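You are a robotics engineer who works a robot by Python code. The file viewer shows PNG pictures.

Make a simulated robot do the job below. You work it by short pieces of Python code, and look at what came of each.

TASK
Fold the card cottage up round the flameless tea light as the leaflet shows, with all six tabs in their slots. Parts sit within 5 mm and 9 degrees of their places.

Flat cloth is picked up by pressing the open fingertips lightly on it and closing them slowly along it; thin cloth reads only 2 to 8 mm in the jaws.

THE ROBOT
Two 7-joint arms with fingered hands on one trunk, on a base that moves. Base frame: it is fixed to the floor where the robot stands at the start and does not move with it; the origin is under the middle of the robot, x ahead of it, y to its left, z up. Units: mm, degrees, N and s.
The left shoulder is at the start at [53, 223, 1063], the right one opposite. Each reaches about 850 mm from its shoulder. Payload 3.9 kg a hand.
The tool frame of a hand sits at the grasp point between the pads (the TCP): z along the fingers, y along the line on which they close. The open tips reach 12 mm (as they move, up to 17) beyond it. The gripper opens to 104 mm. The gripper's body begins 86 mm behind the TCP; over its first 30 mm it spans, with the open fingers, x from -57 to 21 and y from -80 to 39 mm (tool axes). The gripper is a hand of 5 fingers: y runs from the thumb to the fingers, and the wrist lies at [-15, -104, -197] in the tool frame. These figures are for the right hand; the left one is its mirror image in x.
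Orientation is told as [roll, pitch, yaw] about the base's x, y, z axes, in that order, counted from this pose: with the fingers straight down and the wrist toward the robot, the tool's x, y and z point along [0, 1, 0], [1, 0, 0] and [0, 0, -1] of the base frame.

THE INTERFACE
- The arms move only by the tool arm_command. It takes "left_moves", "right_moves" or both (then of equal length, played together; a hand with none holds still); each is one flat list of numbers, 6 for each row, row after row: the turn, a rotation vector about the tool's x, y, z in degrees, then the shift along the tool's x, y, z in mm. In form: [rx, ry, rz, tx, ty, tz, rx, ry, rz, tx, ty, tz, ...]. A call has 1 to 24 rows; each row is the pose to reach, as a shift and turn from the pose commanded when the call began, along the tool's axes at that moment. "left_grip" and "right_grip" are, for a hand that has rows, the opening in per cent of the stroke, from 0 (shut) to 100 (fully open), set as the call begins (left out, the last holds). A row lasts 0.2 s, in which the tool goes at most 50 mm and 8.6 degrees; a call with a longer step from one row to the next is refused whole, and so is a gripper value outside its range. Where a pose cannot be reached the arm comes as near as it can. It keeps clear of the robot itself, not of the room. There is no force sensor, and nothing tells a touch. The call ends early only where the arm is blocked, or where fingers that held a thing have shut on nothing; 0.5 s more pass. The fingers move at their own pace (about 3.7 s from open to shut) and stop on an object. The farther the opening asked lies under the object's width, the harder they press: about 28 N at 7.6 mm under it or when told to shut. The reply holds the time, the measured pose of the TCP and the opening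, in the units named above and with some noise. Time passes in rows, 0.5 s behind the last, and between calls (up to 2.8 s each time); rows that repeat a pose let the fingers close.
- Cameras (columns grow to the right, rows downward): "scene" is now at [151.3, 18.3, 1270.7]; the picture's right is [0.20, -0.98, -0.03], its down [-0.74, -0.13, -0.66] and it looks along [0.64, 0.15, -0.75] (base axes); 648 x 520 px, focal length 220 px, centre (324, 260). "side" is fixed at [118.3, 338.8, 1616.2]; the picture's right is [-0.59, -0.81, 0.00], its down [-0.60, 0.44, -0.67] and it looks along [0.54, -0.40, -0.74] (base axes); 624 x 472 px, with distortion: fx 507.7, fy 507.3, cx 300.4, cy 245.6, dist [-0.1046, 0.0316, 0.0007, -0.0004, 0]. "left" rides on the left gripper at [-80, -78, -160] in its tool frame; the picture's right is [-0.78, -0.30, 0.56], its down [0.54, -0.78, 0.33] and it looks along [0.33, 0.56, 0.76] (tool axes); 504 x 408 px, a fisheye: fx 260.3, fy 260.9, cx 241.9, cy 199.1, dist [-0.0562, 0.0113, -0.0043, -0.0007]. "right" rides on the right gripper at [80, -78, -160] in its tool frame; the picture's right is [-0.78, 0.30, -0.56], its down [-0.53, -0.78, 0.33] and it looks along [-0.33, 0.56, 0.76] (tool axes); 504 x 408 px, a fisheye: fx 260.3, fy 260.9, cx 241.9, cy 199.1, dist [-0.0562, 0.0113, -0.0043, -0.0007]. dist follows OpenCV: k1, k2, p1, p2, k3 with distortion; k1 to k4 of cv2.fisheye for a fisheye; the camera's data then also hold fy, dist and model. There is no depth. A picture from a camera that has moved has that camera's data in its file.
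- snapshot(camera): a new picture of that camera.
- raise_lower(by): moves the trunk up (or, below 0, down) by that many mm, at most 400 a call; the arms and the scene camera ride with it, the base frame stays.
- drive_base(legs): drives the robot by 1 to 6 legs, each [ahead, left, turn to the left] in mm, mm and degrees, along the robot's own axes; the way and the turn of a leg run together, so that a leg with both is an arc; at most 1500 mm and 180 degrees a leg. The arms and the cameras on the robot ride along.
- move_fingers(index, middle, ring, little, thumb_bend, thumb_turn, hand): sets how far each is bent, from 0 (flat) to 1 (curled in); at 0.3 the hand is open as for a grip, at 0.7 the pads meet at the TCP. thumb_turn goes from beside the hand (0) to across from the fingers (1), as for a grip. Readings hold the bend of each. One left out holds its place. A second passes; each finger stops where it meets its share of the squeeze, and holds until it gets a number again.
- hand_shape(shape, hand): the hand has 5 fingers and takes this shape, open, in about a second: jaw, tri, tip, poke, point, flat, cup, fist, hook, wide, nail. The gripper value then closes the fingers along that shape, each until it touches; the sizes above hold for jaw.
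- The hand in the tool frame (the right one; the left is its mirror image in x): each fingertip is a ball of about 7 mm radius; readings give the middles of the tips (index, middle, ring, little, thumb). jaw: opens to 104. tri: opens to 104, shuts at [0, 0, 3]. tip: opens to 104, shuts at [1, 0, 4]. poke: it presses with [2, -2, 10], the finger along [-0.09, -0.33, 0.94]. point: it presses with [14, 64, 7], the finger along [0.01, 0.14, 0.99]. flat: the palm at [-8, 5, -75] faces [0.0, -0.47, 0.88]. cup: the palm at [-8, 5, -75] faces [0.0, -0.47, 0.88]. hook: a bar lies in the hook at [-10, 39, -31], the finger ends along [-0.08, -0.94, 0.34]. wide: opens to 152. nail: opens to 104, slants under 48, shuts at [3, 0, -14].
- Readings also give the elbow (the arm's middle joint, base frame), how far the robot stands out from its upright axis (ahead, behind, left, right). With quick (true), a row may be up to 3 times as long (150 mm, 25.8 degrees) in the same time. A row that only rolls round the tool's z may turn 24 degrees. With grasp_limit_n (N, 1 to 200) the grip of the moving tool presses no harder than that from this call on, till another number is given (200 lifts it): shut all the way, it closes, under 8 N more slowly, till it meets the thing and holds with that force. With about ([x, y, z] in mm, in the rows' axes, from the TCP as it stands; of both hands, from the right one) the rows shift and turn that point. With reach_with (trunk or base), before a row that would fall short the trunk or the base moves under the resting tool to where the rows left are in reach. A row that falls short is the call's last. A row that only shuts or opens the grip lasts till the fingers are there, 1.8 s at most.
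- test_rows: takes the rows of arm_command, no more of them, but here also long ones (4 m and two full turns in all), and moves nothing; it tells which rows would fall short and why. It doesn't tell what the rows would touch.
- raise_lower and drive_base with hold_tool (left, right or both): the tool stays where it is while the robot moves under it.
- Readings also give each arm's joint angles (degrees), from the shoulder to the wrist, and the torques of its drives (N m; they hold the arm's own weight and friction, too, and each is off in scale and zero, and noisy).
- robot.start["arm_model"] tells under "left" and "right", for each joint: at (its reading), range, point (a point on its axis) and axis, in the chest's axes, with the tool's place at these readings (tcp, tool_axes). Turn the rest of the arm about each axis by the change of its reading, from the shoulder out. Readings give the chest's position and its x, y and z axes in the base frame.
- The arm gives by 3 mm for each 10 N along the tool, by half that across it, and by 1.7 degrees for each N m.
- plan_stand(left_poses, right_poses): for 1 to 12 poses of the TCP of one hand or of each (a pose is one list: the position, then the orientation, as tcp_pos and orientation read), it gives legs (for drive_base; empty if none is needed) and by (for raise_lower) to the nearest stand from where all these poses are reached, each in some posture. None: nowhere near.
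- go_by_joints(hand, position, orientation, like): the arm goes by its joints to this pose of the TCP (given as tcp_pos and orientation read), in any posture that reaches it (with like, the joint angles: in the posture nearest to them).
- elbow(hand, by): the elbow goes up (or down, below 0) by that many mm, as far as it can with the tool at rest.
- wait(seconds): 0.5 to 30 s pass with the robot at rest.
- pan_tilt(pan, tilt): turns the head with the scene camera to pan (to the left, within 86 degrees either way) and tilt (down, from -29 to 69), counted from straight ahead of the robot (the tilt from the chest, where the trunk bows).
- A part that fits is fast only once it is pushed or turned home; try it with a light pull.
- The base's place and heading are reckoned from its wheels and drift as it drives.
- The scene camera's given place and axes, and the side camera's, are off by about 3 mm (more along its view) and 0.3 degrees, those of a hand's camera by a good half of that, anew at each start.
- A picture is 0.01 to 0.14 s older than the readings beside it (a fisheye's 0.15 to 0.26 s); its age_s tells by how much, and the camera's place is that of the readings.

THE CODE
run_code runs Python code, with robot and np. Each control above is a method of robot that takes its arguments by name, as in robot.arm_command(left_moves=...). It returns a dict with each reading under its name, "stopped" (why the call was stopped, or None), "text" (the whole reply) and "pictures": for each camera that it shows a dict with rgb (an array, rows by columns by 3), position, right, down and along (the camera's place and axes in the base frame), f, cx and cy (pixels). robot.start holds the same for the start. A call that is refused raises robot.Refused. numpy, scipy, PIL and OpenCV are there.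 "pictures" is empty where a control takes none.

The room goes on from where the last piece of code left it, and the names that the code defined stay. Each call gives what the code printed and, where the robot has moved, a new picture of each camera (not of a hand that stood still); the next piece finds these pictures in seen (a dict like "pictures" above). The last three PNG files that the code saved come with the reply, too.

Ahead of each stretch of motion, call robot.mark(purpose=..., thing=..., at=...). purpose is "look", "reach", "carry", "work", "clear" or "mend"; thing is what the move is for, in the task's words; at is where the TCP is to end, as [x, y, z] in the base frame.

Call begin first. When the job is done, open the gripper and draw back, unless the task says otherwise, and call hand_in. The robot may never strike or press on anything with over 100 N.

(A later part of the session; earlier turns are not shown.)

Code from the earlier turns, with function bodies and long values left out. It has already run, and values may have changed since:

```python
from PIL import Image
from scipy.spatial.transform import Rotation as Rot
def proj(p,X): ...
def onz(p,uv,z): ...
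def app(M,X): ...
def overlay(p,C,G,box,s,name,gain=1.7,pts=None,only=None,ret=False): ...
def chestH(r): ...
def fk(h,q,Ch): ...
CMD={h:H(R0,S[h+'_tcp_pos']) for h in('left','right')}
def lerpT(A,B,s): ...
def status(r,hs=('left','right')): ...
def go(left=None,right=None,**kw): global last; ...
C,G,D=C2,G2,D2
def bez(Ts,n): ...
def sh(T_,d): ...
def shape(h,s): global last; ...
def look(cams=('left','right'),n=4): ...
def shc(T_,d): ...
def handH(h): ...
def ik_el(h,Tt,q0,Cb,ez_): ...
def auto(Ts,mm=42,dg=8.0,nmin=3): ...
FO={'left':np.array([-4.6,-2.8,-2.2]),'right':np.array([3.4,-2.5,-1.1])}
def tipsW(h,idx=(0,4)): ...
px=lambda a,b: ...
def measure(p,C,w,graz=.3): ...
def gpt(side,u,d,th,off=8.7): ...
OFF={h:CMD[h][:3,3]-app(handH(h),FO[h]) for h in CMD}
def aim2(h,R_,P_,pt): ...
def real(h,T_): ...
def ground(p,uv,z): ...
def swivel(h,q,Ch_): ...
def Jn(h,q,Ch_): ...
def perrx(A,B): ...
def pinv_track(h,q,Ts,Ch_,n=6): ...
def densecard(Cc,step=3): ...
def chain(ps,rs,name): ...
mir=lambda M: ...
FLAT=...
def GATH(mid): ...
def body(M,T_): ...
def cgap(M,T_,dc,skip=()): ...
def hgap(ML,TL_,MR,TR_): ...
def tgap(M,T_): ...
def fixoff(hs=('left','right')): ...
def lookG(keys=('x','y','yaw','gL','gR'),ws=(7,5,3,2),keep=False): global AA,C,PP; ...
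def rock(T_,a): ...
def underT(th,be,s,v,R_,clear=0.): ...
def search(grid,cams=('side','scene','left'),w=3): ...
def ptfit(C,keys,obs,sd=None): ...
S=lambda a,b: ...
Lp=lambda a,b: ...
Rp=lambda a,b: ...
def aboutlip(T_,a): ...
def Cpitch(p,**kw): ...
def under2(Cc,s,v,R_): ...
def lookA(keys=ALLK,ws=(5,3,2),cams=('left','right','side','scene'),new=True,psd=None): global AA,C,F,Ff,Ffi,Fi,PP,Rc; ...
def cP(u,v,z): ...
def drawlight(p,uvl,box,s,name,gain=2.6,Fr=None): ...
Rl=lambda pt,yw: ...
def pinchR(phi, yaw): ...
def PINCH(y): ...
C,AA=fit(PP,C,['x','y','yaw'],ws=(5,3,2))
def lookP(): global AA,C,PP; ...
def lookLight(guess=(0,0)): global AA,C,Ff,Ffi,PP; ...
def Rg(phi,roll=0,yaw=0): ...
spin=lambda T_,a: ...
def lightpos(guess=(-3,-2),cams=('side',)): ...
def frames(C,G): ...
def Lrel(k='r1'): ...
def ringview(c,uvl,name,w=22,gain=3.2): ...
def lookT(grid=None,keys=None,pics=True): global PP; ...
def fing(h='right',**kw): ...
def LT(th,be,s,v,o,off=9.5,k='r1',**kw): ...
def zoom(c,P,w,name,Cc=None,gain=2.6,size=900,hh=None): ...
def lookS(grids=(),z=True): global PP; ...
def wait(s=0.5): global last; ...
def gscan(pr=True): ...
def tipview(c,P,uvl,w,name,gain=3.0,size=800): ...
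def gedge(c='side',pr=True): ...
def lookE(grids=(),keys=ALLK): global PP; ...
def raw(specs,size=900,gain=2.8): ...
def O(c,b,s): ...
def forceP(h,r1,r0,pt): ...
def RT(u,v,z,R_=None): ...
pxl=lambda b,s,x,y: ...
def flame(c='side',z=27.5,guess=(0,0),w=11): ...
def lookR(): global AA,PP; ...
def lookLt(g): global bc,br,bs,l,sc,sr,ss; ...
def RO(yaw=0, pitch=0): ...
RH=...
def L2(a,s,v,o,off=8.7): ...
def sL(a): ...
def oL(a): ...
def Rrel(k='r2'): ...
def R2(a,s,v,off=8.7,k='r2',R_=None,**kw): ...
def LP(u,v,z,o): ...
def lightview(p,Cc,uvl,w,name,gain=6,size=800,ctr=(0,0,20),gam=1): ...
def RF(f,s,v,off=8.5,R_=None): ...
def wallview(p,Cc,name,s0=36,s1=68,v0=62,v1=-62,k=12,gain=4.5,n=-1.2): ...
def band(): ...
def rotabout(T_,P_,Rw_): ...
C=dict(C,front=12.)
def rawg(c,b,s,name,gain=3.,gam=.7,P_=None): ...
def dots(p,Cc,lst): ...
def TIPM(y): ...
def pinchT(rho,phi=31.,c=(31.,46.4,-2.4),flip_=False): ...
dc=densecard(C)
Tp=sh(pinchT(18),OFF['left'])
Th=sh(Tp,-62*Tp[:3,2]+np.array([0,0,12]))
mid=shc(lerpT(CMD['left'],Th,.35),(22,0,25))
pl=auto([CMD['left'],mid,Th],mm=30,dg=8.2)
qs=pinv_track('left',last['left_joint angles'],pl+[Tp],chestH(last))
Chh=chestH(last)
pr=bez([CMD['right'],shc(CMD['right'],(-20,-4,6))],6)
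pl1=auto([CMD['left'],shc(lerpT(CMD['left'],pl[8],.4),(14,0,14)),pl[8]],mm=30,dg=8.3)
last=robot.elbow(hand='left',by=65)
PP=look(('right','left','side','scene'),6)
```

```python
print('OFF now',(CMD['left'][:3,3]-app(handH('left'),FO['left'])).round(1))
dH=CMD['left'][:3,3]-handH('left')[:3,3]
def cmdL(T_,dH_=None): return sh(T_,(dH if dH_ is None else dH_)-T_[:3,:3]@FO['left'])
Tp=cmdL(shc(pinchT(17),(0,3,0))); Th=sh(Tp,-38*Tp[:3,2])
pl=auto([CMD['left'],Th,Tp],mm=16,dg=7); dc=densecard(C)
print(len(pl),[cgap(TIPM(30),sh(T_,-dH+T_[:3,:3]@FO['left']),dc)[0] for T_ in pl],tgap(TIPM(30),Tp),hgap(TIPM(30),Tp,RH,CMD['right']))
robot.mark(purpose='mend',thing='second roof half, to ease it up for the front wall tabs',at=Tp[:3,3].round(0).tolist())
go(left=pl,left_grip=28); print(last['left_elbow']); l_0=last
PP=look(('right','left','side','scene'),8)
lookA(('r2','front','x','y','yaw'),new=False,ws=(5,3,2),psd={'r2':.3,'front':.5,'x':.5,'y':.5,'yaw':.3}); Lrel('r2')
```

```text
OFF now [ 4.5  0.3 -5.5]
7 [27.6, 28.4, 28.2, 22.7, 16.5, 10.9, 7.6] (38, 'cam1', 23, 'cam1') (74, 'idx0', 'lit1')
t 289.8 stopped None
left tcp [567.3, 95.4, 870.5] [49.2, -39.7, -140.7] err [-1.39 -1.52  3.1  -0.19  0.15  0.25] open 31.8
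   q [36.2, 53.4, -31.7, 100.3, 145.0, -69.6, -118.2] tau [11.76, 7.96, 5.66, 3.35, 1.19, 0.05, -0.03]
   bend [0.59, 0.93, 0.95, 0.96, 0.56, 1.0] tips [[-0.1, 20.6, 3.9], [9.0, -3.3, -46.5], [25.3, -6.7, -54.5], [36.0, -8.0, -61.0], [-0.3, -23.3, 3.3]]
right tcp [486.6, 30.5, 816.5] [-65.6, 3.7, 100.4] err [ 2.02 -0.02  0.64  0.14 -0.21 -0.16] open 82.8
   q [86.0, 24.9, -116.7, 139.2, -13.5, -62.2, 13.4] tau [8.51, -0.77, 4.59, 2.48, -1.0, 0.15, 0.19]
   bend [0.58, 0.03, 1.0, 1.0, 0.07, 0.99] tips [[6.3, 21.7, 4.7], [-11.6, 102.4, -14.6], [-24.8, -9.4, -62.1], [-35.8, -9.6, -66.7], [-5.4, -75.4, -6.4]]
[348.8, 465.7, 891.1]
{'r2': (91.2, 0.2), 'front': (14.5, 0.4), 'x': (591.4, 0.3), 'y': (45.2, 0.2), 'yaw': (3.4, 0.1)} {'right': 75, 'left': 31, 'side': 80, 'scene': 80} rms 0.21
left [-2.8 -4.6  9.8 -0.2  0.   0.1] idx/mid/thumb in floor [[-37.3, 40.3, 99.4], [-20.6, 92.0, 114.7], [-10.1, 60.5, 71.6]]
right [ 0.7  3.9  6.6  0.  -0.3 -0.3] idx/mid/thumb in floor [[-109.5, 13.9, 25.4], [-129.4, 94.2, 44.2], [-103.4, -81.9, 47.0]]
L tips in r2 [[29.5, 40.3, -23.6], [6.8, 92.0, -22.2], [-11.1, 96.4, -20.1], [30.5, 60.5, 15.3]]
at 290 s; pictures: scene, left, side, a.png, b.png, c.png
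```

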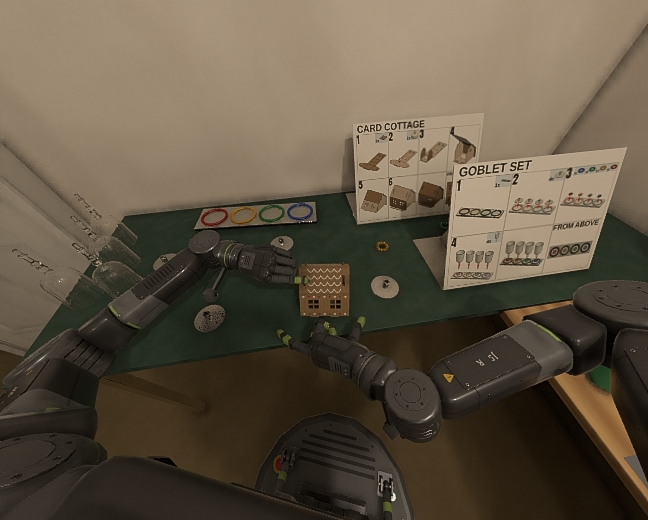

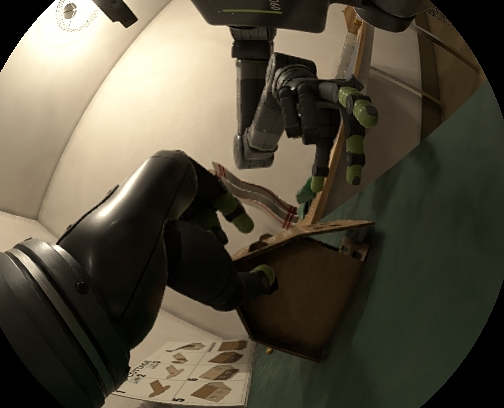

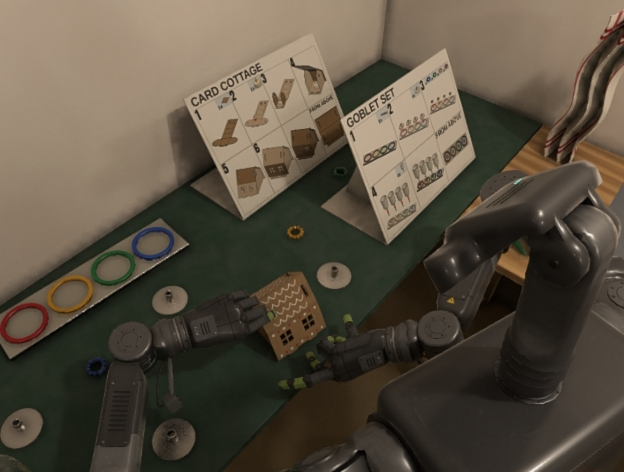

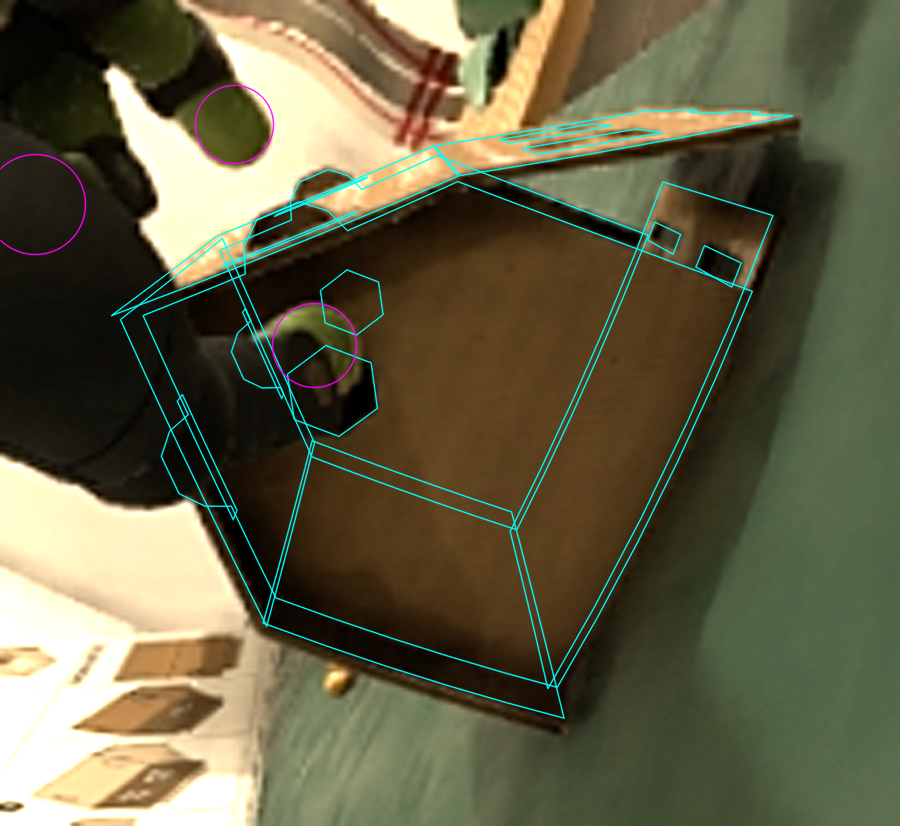

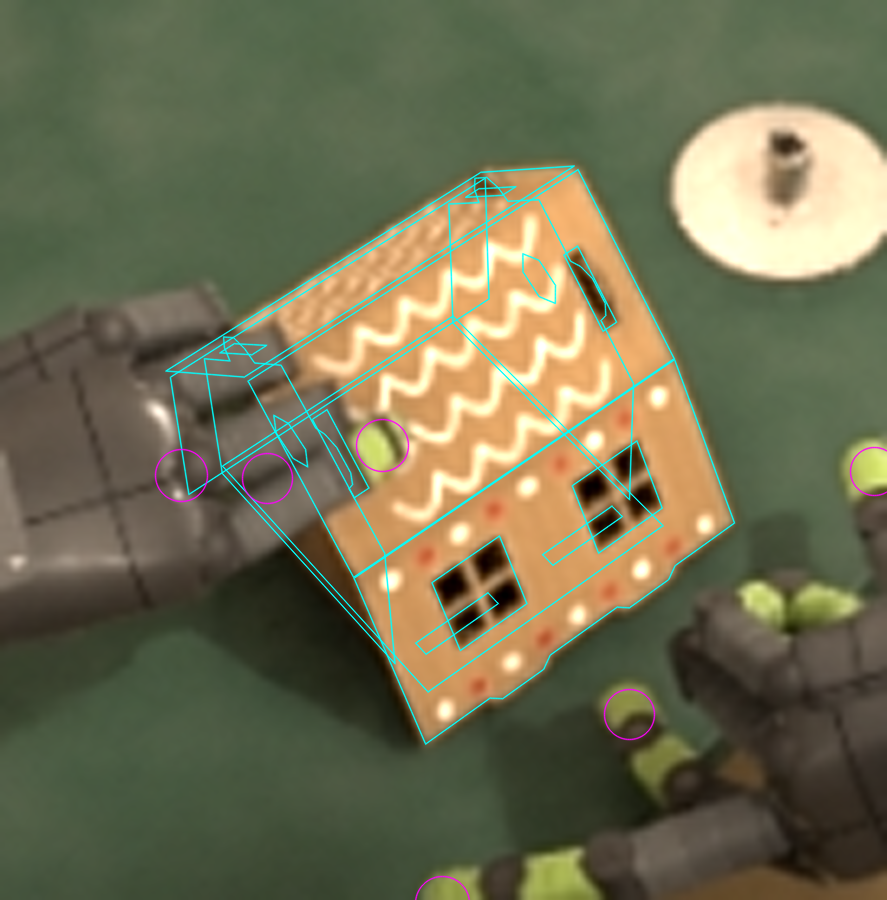

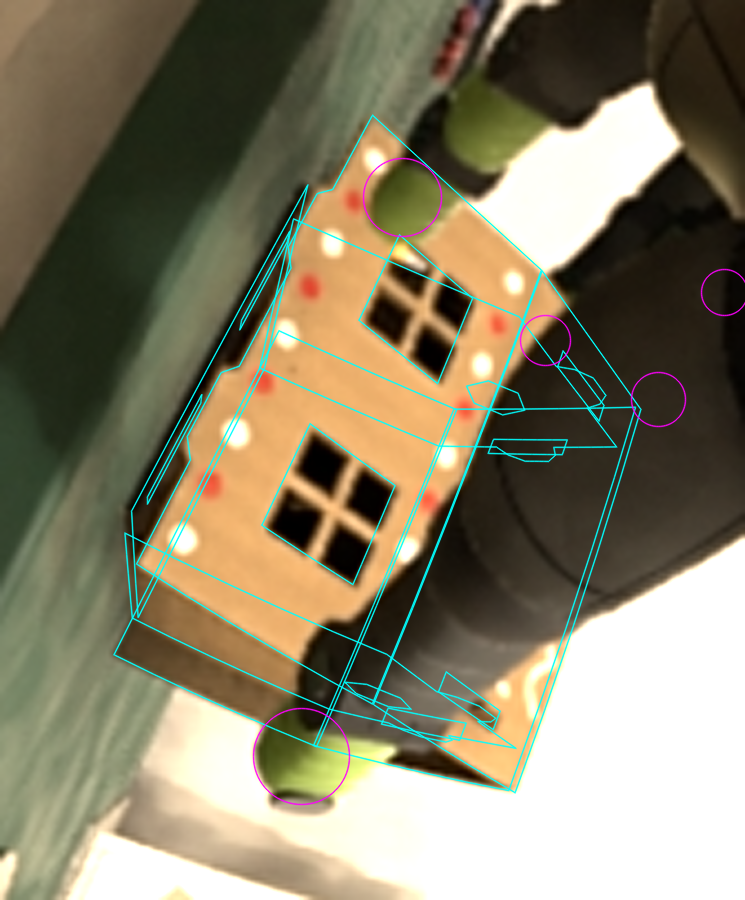

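```python
PP.update(look(('left','side','scene'),20)); 
for c in('left','side','scene'): AA[c]=dict(AA[c],rgb=PP[c]['rgb'])
def zoom2(c,Pw,w,name,pts,gain=2.4,size=800):
    p=AA[c]; u=proj(p,Pw); b=(int(u[0])-w,int(u[1])-w,int(u[0])+w,int(u[1])+w); s=size/2/w
    Image.fromarray(np.hstack([overlay(p,None,G,b,s,name,gain,ret=True),overlay(p,C,G,b,s,name,gain,ret=True,pts=pts,only=('r2','gL'))])).save(name); print(c,b,s); return b,s
Pw=app(frames(C,G)['r2'],(31,45,-8)); tp=tipsW('left',(0,4))
z1=zoom2('left',Pw,45,'a.png',tp,3.2); z2=zoom2('side',Pw,22,'b.png',tp); z3=zoom2('scene',Pw,20,'c.png',tp)
```

```text
left (209, 196, 299, 286) 8.88888888888889
side (244, 294, 288, 338) 18.181818181818183
scene (283, 260, 323, 300) 20.0
at 290 s; pictures: a.png, b.png, c.png
```

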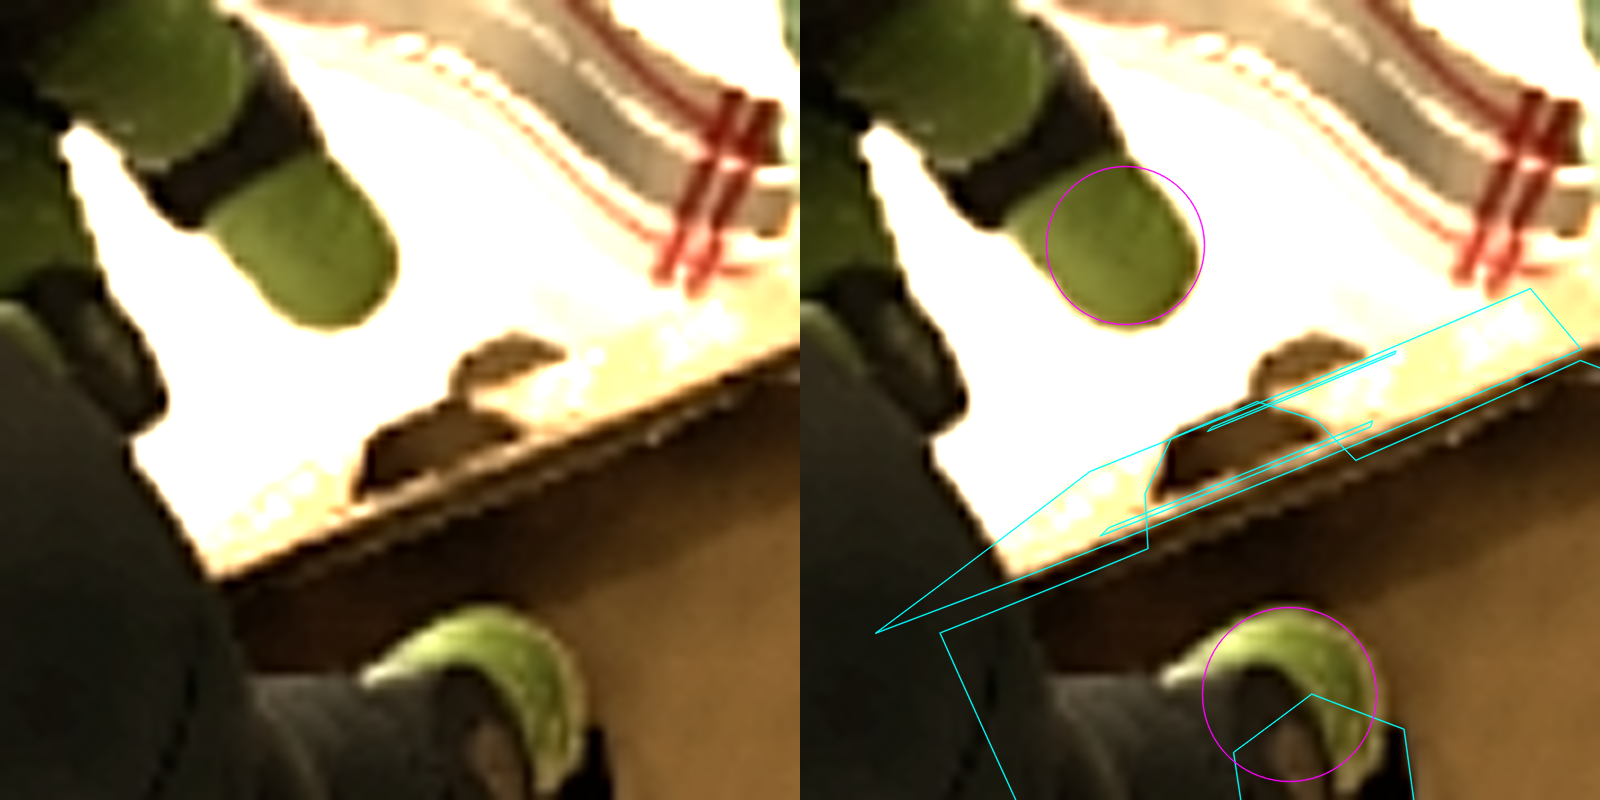

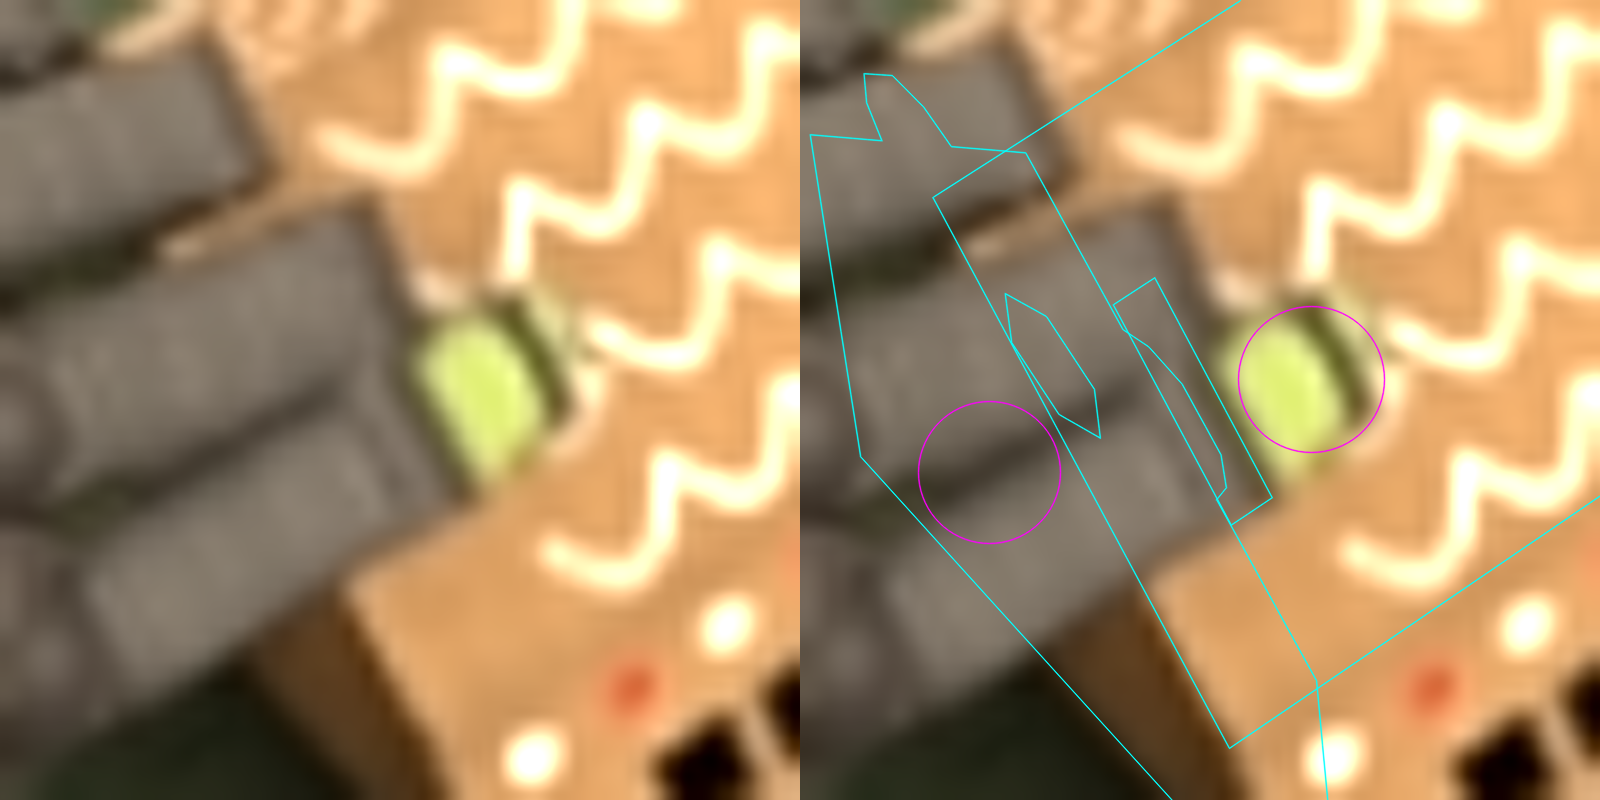

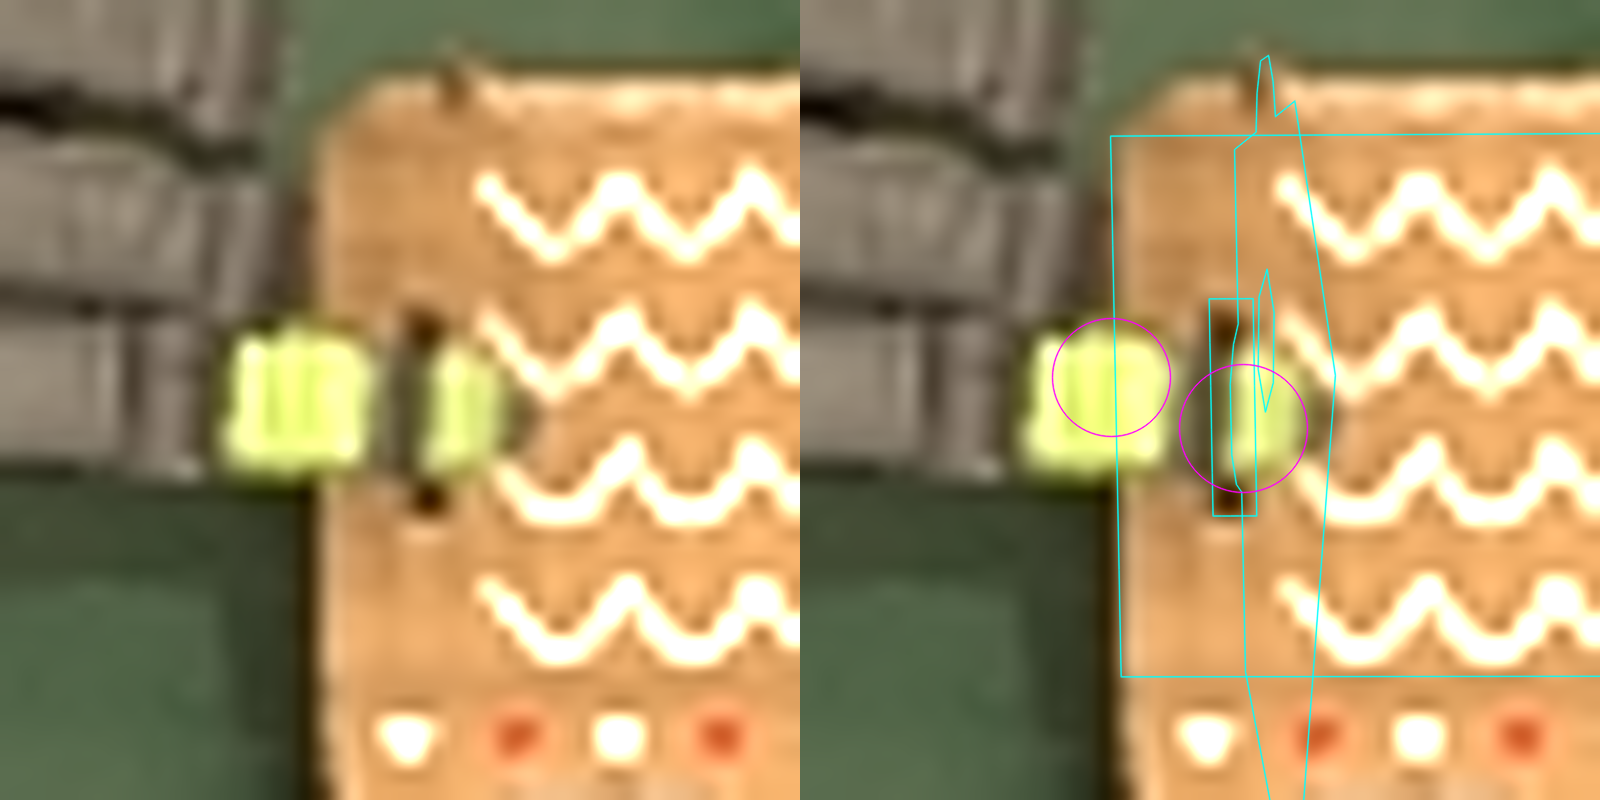

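```python
F2=frames(C,G)['r2']; Pm=app(CMD['left'],(0,0,3.4))
Rw_=Rot.from_rotvec(np.radians(1.5)*F2[:3,0]).as_matrix()
if (Rw_@CMD['left'][:3,1])@F2[:3,1]>CMD['left'][:3,1]@F2[:3,1]: Rw_=Rw_.T
Tq=sh(rotabout(CMD['left'],Pm,Rw_),F2[:3,:3]@np.array([1.4,-2.4,2.6]))
go(left=[lerpT(CMD['left'],Tq,.6),Tq],left_grip=17); l_0=last
PP=look(('right','left','side','scene'),10)
lookA(('r2','front','x','y','yaw'),new=False,ws=(4,3,2),psd={'r2':.3,'front':.5,'x':1,'y':1,'yaw':1}); Lrel('r2')
Pw=app(frames(C,G)['r2'],(31,45,-8)); tp=tipsW('left',(0,4))
z1=zoom2('left',Pw,45,'a.png',tp,3.2); z2=zoom2('side',Pw,22,'b.png',tp); z3=zoom2('scene',Pw,20,'c.png',tp)
```

```text
t 290.7 stopped None
left tcp [567.5, 93.3, 867.5] [48.6, -39.0, -139.5] err [-2.18 -1.24  2.86 -0.42 -0.15 -0.01] open 20.8
   q [35.9, 53.5, -31.8, 101.0, 144.0, -68.3, -118.1] tau [11.85, 7.37, 5.57, 3.25, 1.21, 0.04, -0.06]
   bend [0.63, 0.93, 0.95, 0.96, 0.62, 1.0] tips [[-1.3, 15.2, 4.5], [9.0, -3.3, -46.5], [25.3, -6.7, -54.5], [36.0, -8.0, -61.0], [-0.7, -16.0, 3.2]]
right tcp [486.7, 30.4, 816.3] [-65.6, 3.7, 100.4] err [ 2.12 -0.12  0.44  0.14 -0.21 -0.16] open 82.8
   q [86.0, 24.9, -116.7, 139.2, -13.5, -62.1, 13.4] tau [9.25, -0.98, 4.75, 2.25, -0.95, 0.21, 0.21]
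   bend [0.58, 0.03, 1.0, 1.0, 0.07, 0.99] tips [[6.3, 21.7, 4.7], [-11.6, 102.4, -14.6], [-24.8, -9.4, -62.1], [-35.8, -9.6, -66.7], [-5.4, -75.4, -6.4]]
{'r2': (91.2, 0.2), 'front': (14.5, 0.4), 'x': (591.5, 0.4), 'y': (45.2, 0.2), 'yaw': (3.4, 0.1)} {'right': 74, 'left': 28, 'side': 79, 'scene': 82} rms 0.21
left [-2.9 -5.2  9.2 -0.4 -0.3 -0.1] idx/mid/thumb in floor [[-34.0, 39.2, 91.5], [-20.7, 88.6, 112.1], [-14.3, 54.8, 72.9]]
right [ 0.4  3.9  6.7  0.  -0.3 -0.4] idx/mid/thumb in floor [[-109.8, 13.8, 25.4], [-129.7, 94.2, 44.2], [-103.7, -82.0, 47.0]]
L tips in r2 [[32.8, 39.2, -15.7], [8.7, 88.6, -20.4], [-9.1, 93.0, -18.5], [32.5, 54.8, 11.4]]
left (204, 194, 294, 284) 8.88888888888889
side (244, 294, 288, 338) 18.181818181818183
scene (283, 260, 323, 300) 20.0
at 291 s; pictures: scene, left, side, a.png, b.png, c.png
```

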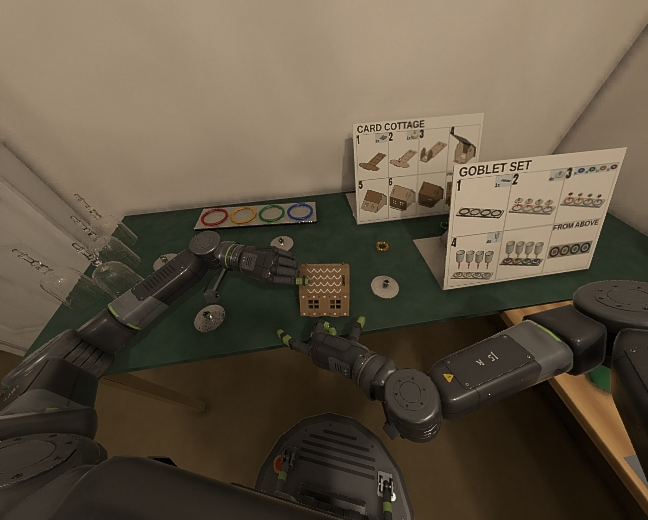

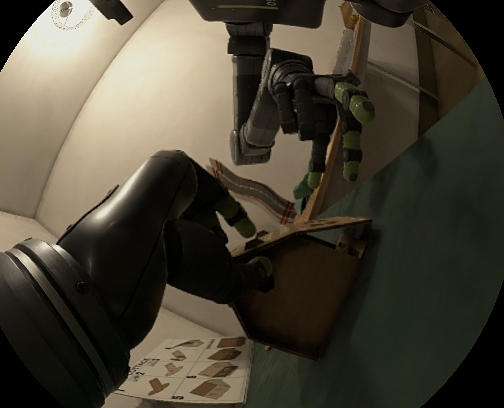

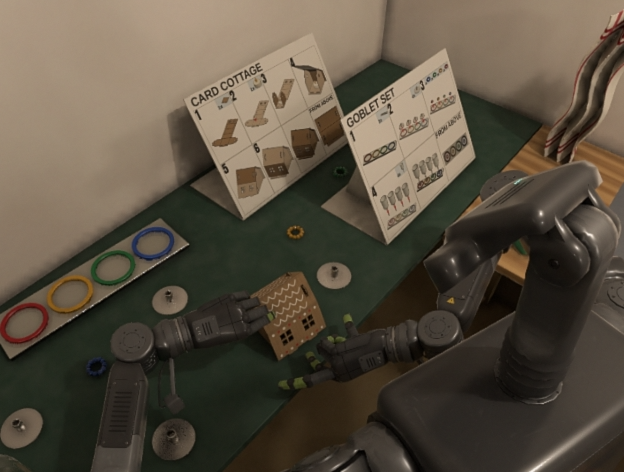

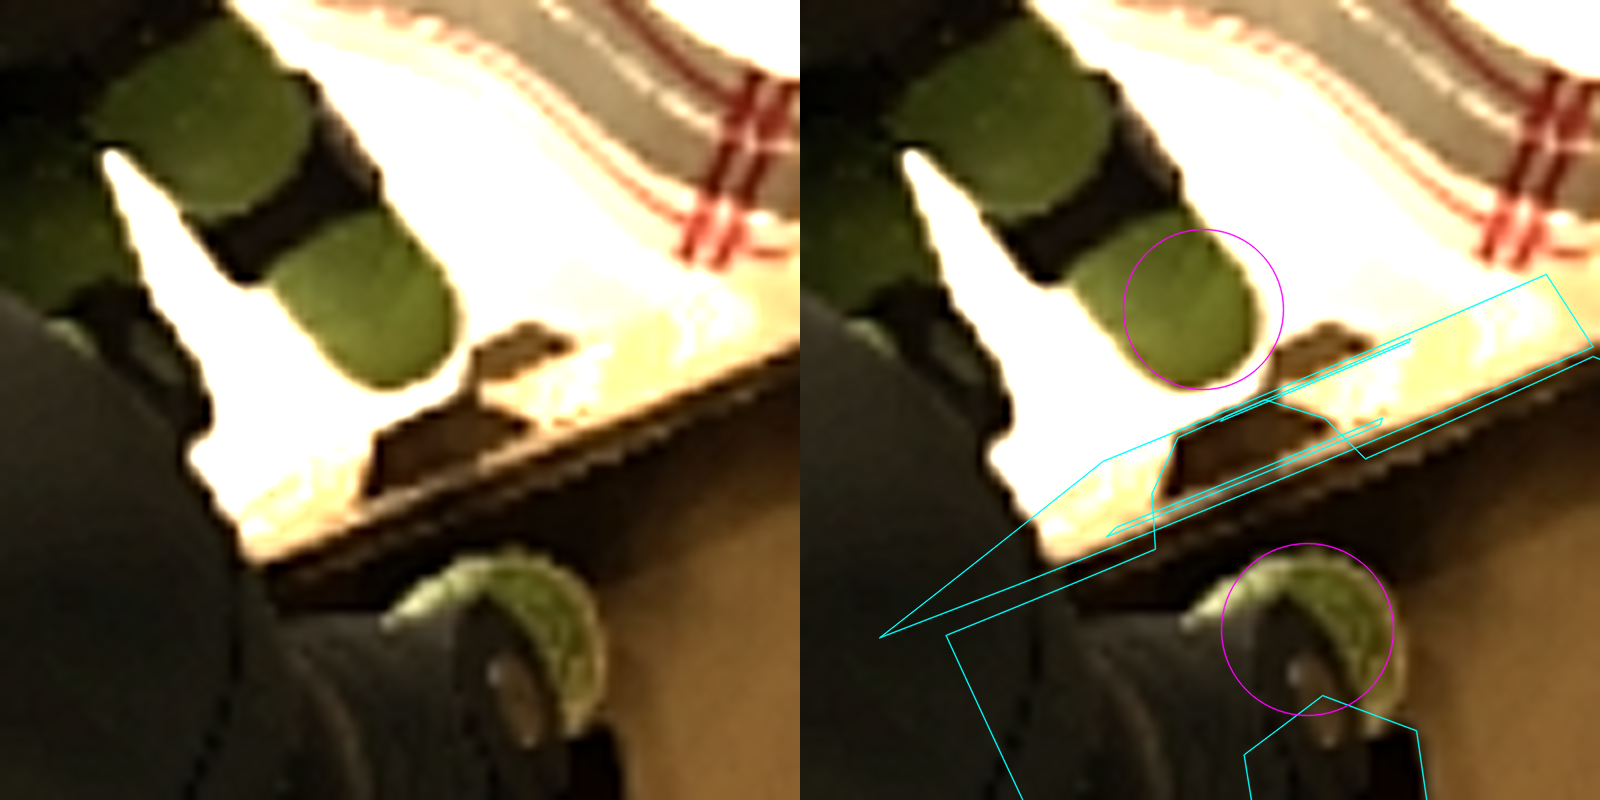

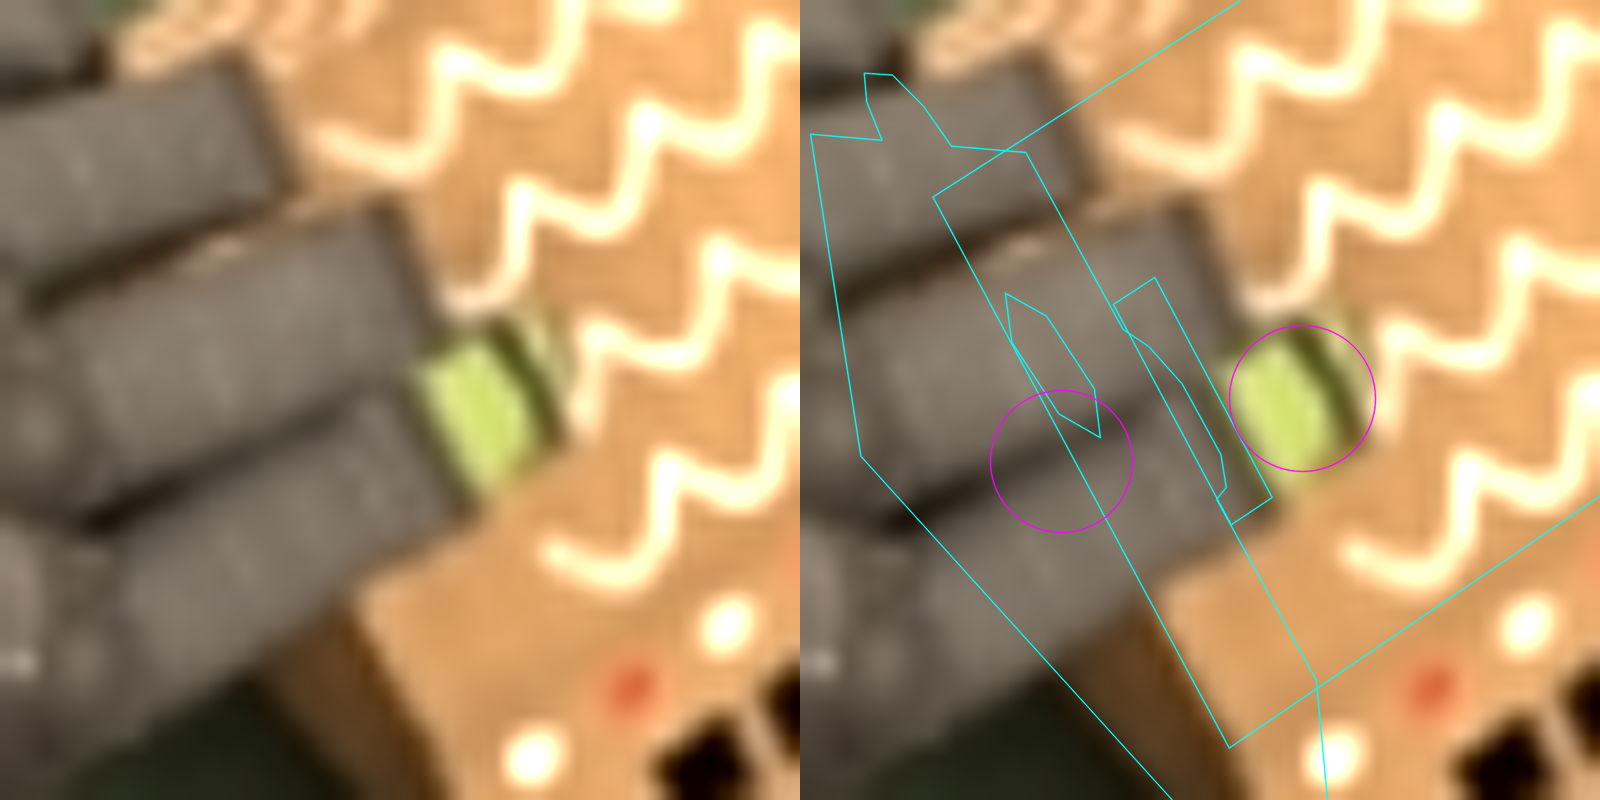

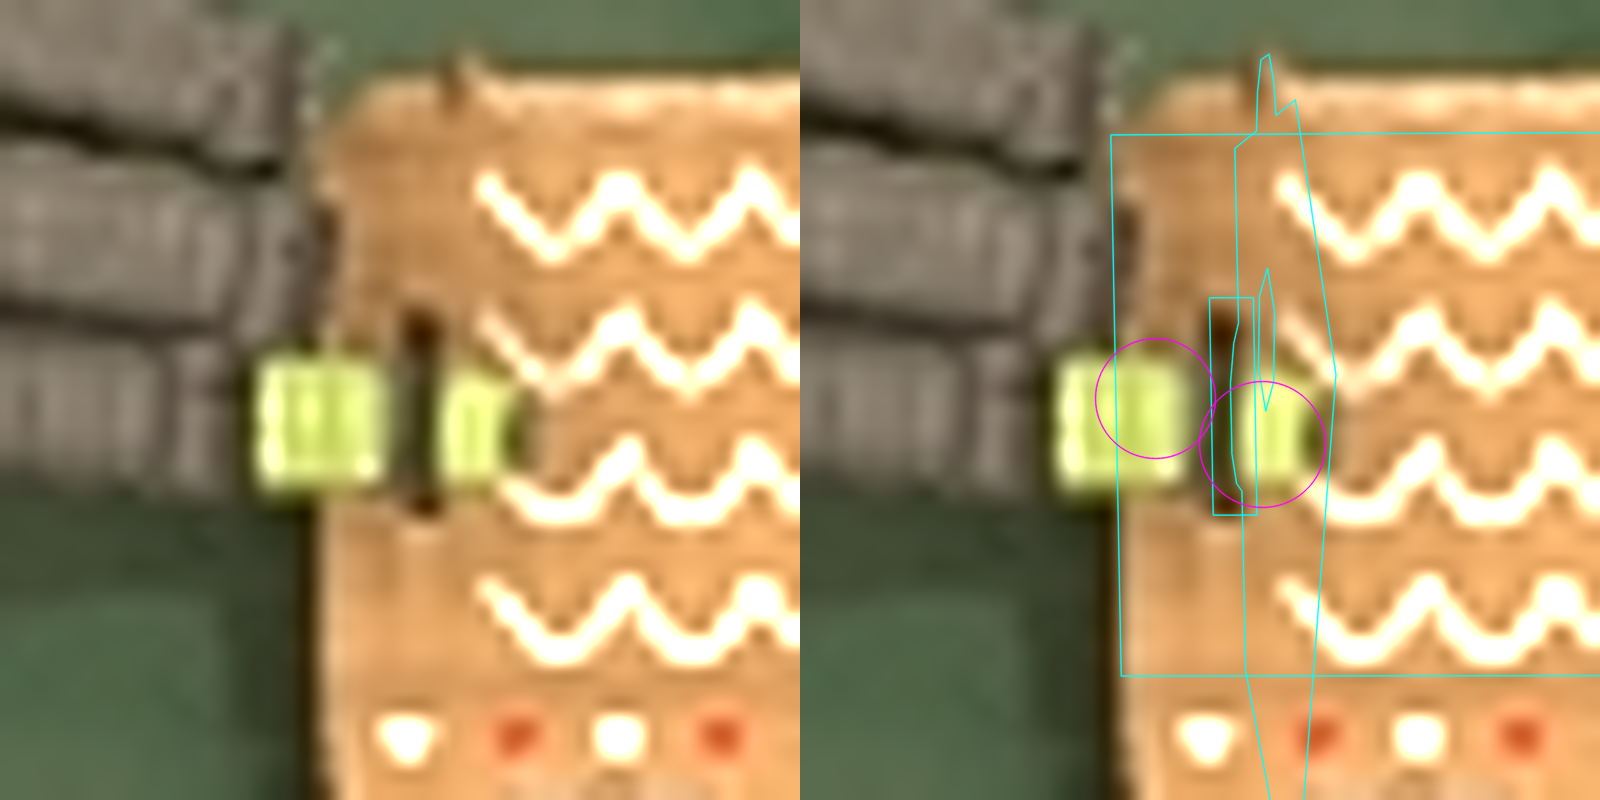

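```python
Cpre=dict(C); PPpre=dict(PP)
go(left=[CMD['left']],left_grip=0,grasp_limit_n=200); print(forceP('left',last,l_0,np.array([0,0,3.])))
PP=look(('right','left','side','scene'),2)
raw([('left',[-25,45,70],70),('side',[-25,0,70],50),('right',[-45,0,40],70)],size=1000,gain=2.8)
```

```text
t 292.0 stopped None
left tcp [567.2, 92.6, 868.6] [48.9, -39.1, -139.8] err [-2.48 -1.94  3.96 -0.66 -0.23 -0.12] open 5.0
   q [35.9, 53.4, -31.7, 100.9, 144.2, -68.5, -118.1] tau [10.34, 7.46, 5.11, 2.55, 0.54, 0.13, -0.03]
   bend [0.71, 0.96, 0.98, 0.99, 0.68, 1.0] tips [[-1.7, 5.3, 2.2], [8.3, -4.2, -52.1], [25.1, -7.8, -59.7], [36.4, -7.7, -66.4], [-0.8, -6.2, 0.7]]
right tcp [486.5, 30.5, 816.4] [-65.6, 3.7, 100.4] err [ 1.92 -0.02  0.54  0.14 -0.21 -0.16] open 82.8
   q [86.0, 24.9, -116.7, 139.2, -13.5, -62.1, 13.5] tau [8.55, -0.67, 4.61, 2.48, -0.98, 0.15, 0.2]
   bend [0.58, 0.03, 1.0, 1.0, 0.07, 0.99] tips [[6.3, 21.7, 4.7], [-11.6, 102.4, -14.6], [-24.8, -9.4, -62.1], [-35.8, -9.6, -66.7], [-5.4, -75.4, -6.4]]
(array([-0.8, -0.1,  3. ]), array([0.3, 1. , 0.4]))
left (200, 177, 340, 317) 7.142857142857143
side (235, 257, 335, 357) 10.0
right (161, 200, 301, 340) 7.142857142857143
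at 292 s; pictures: scene, left, side, a.png, b.png, c.png
```

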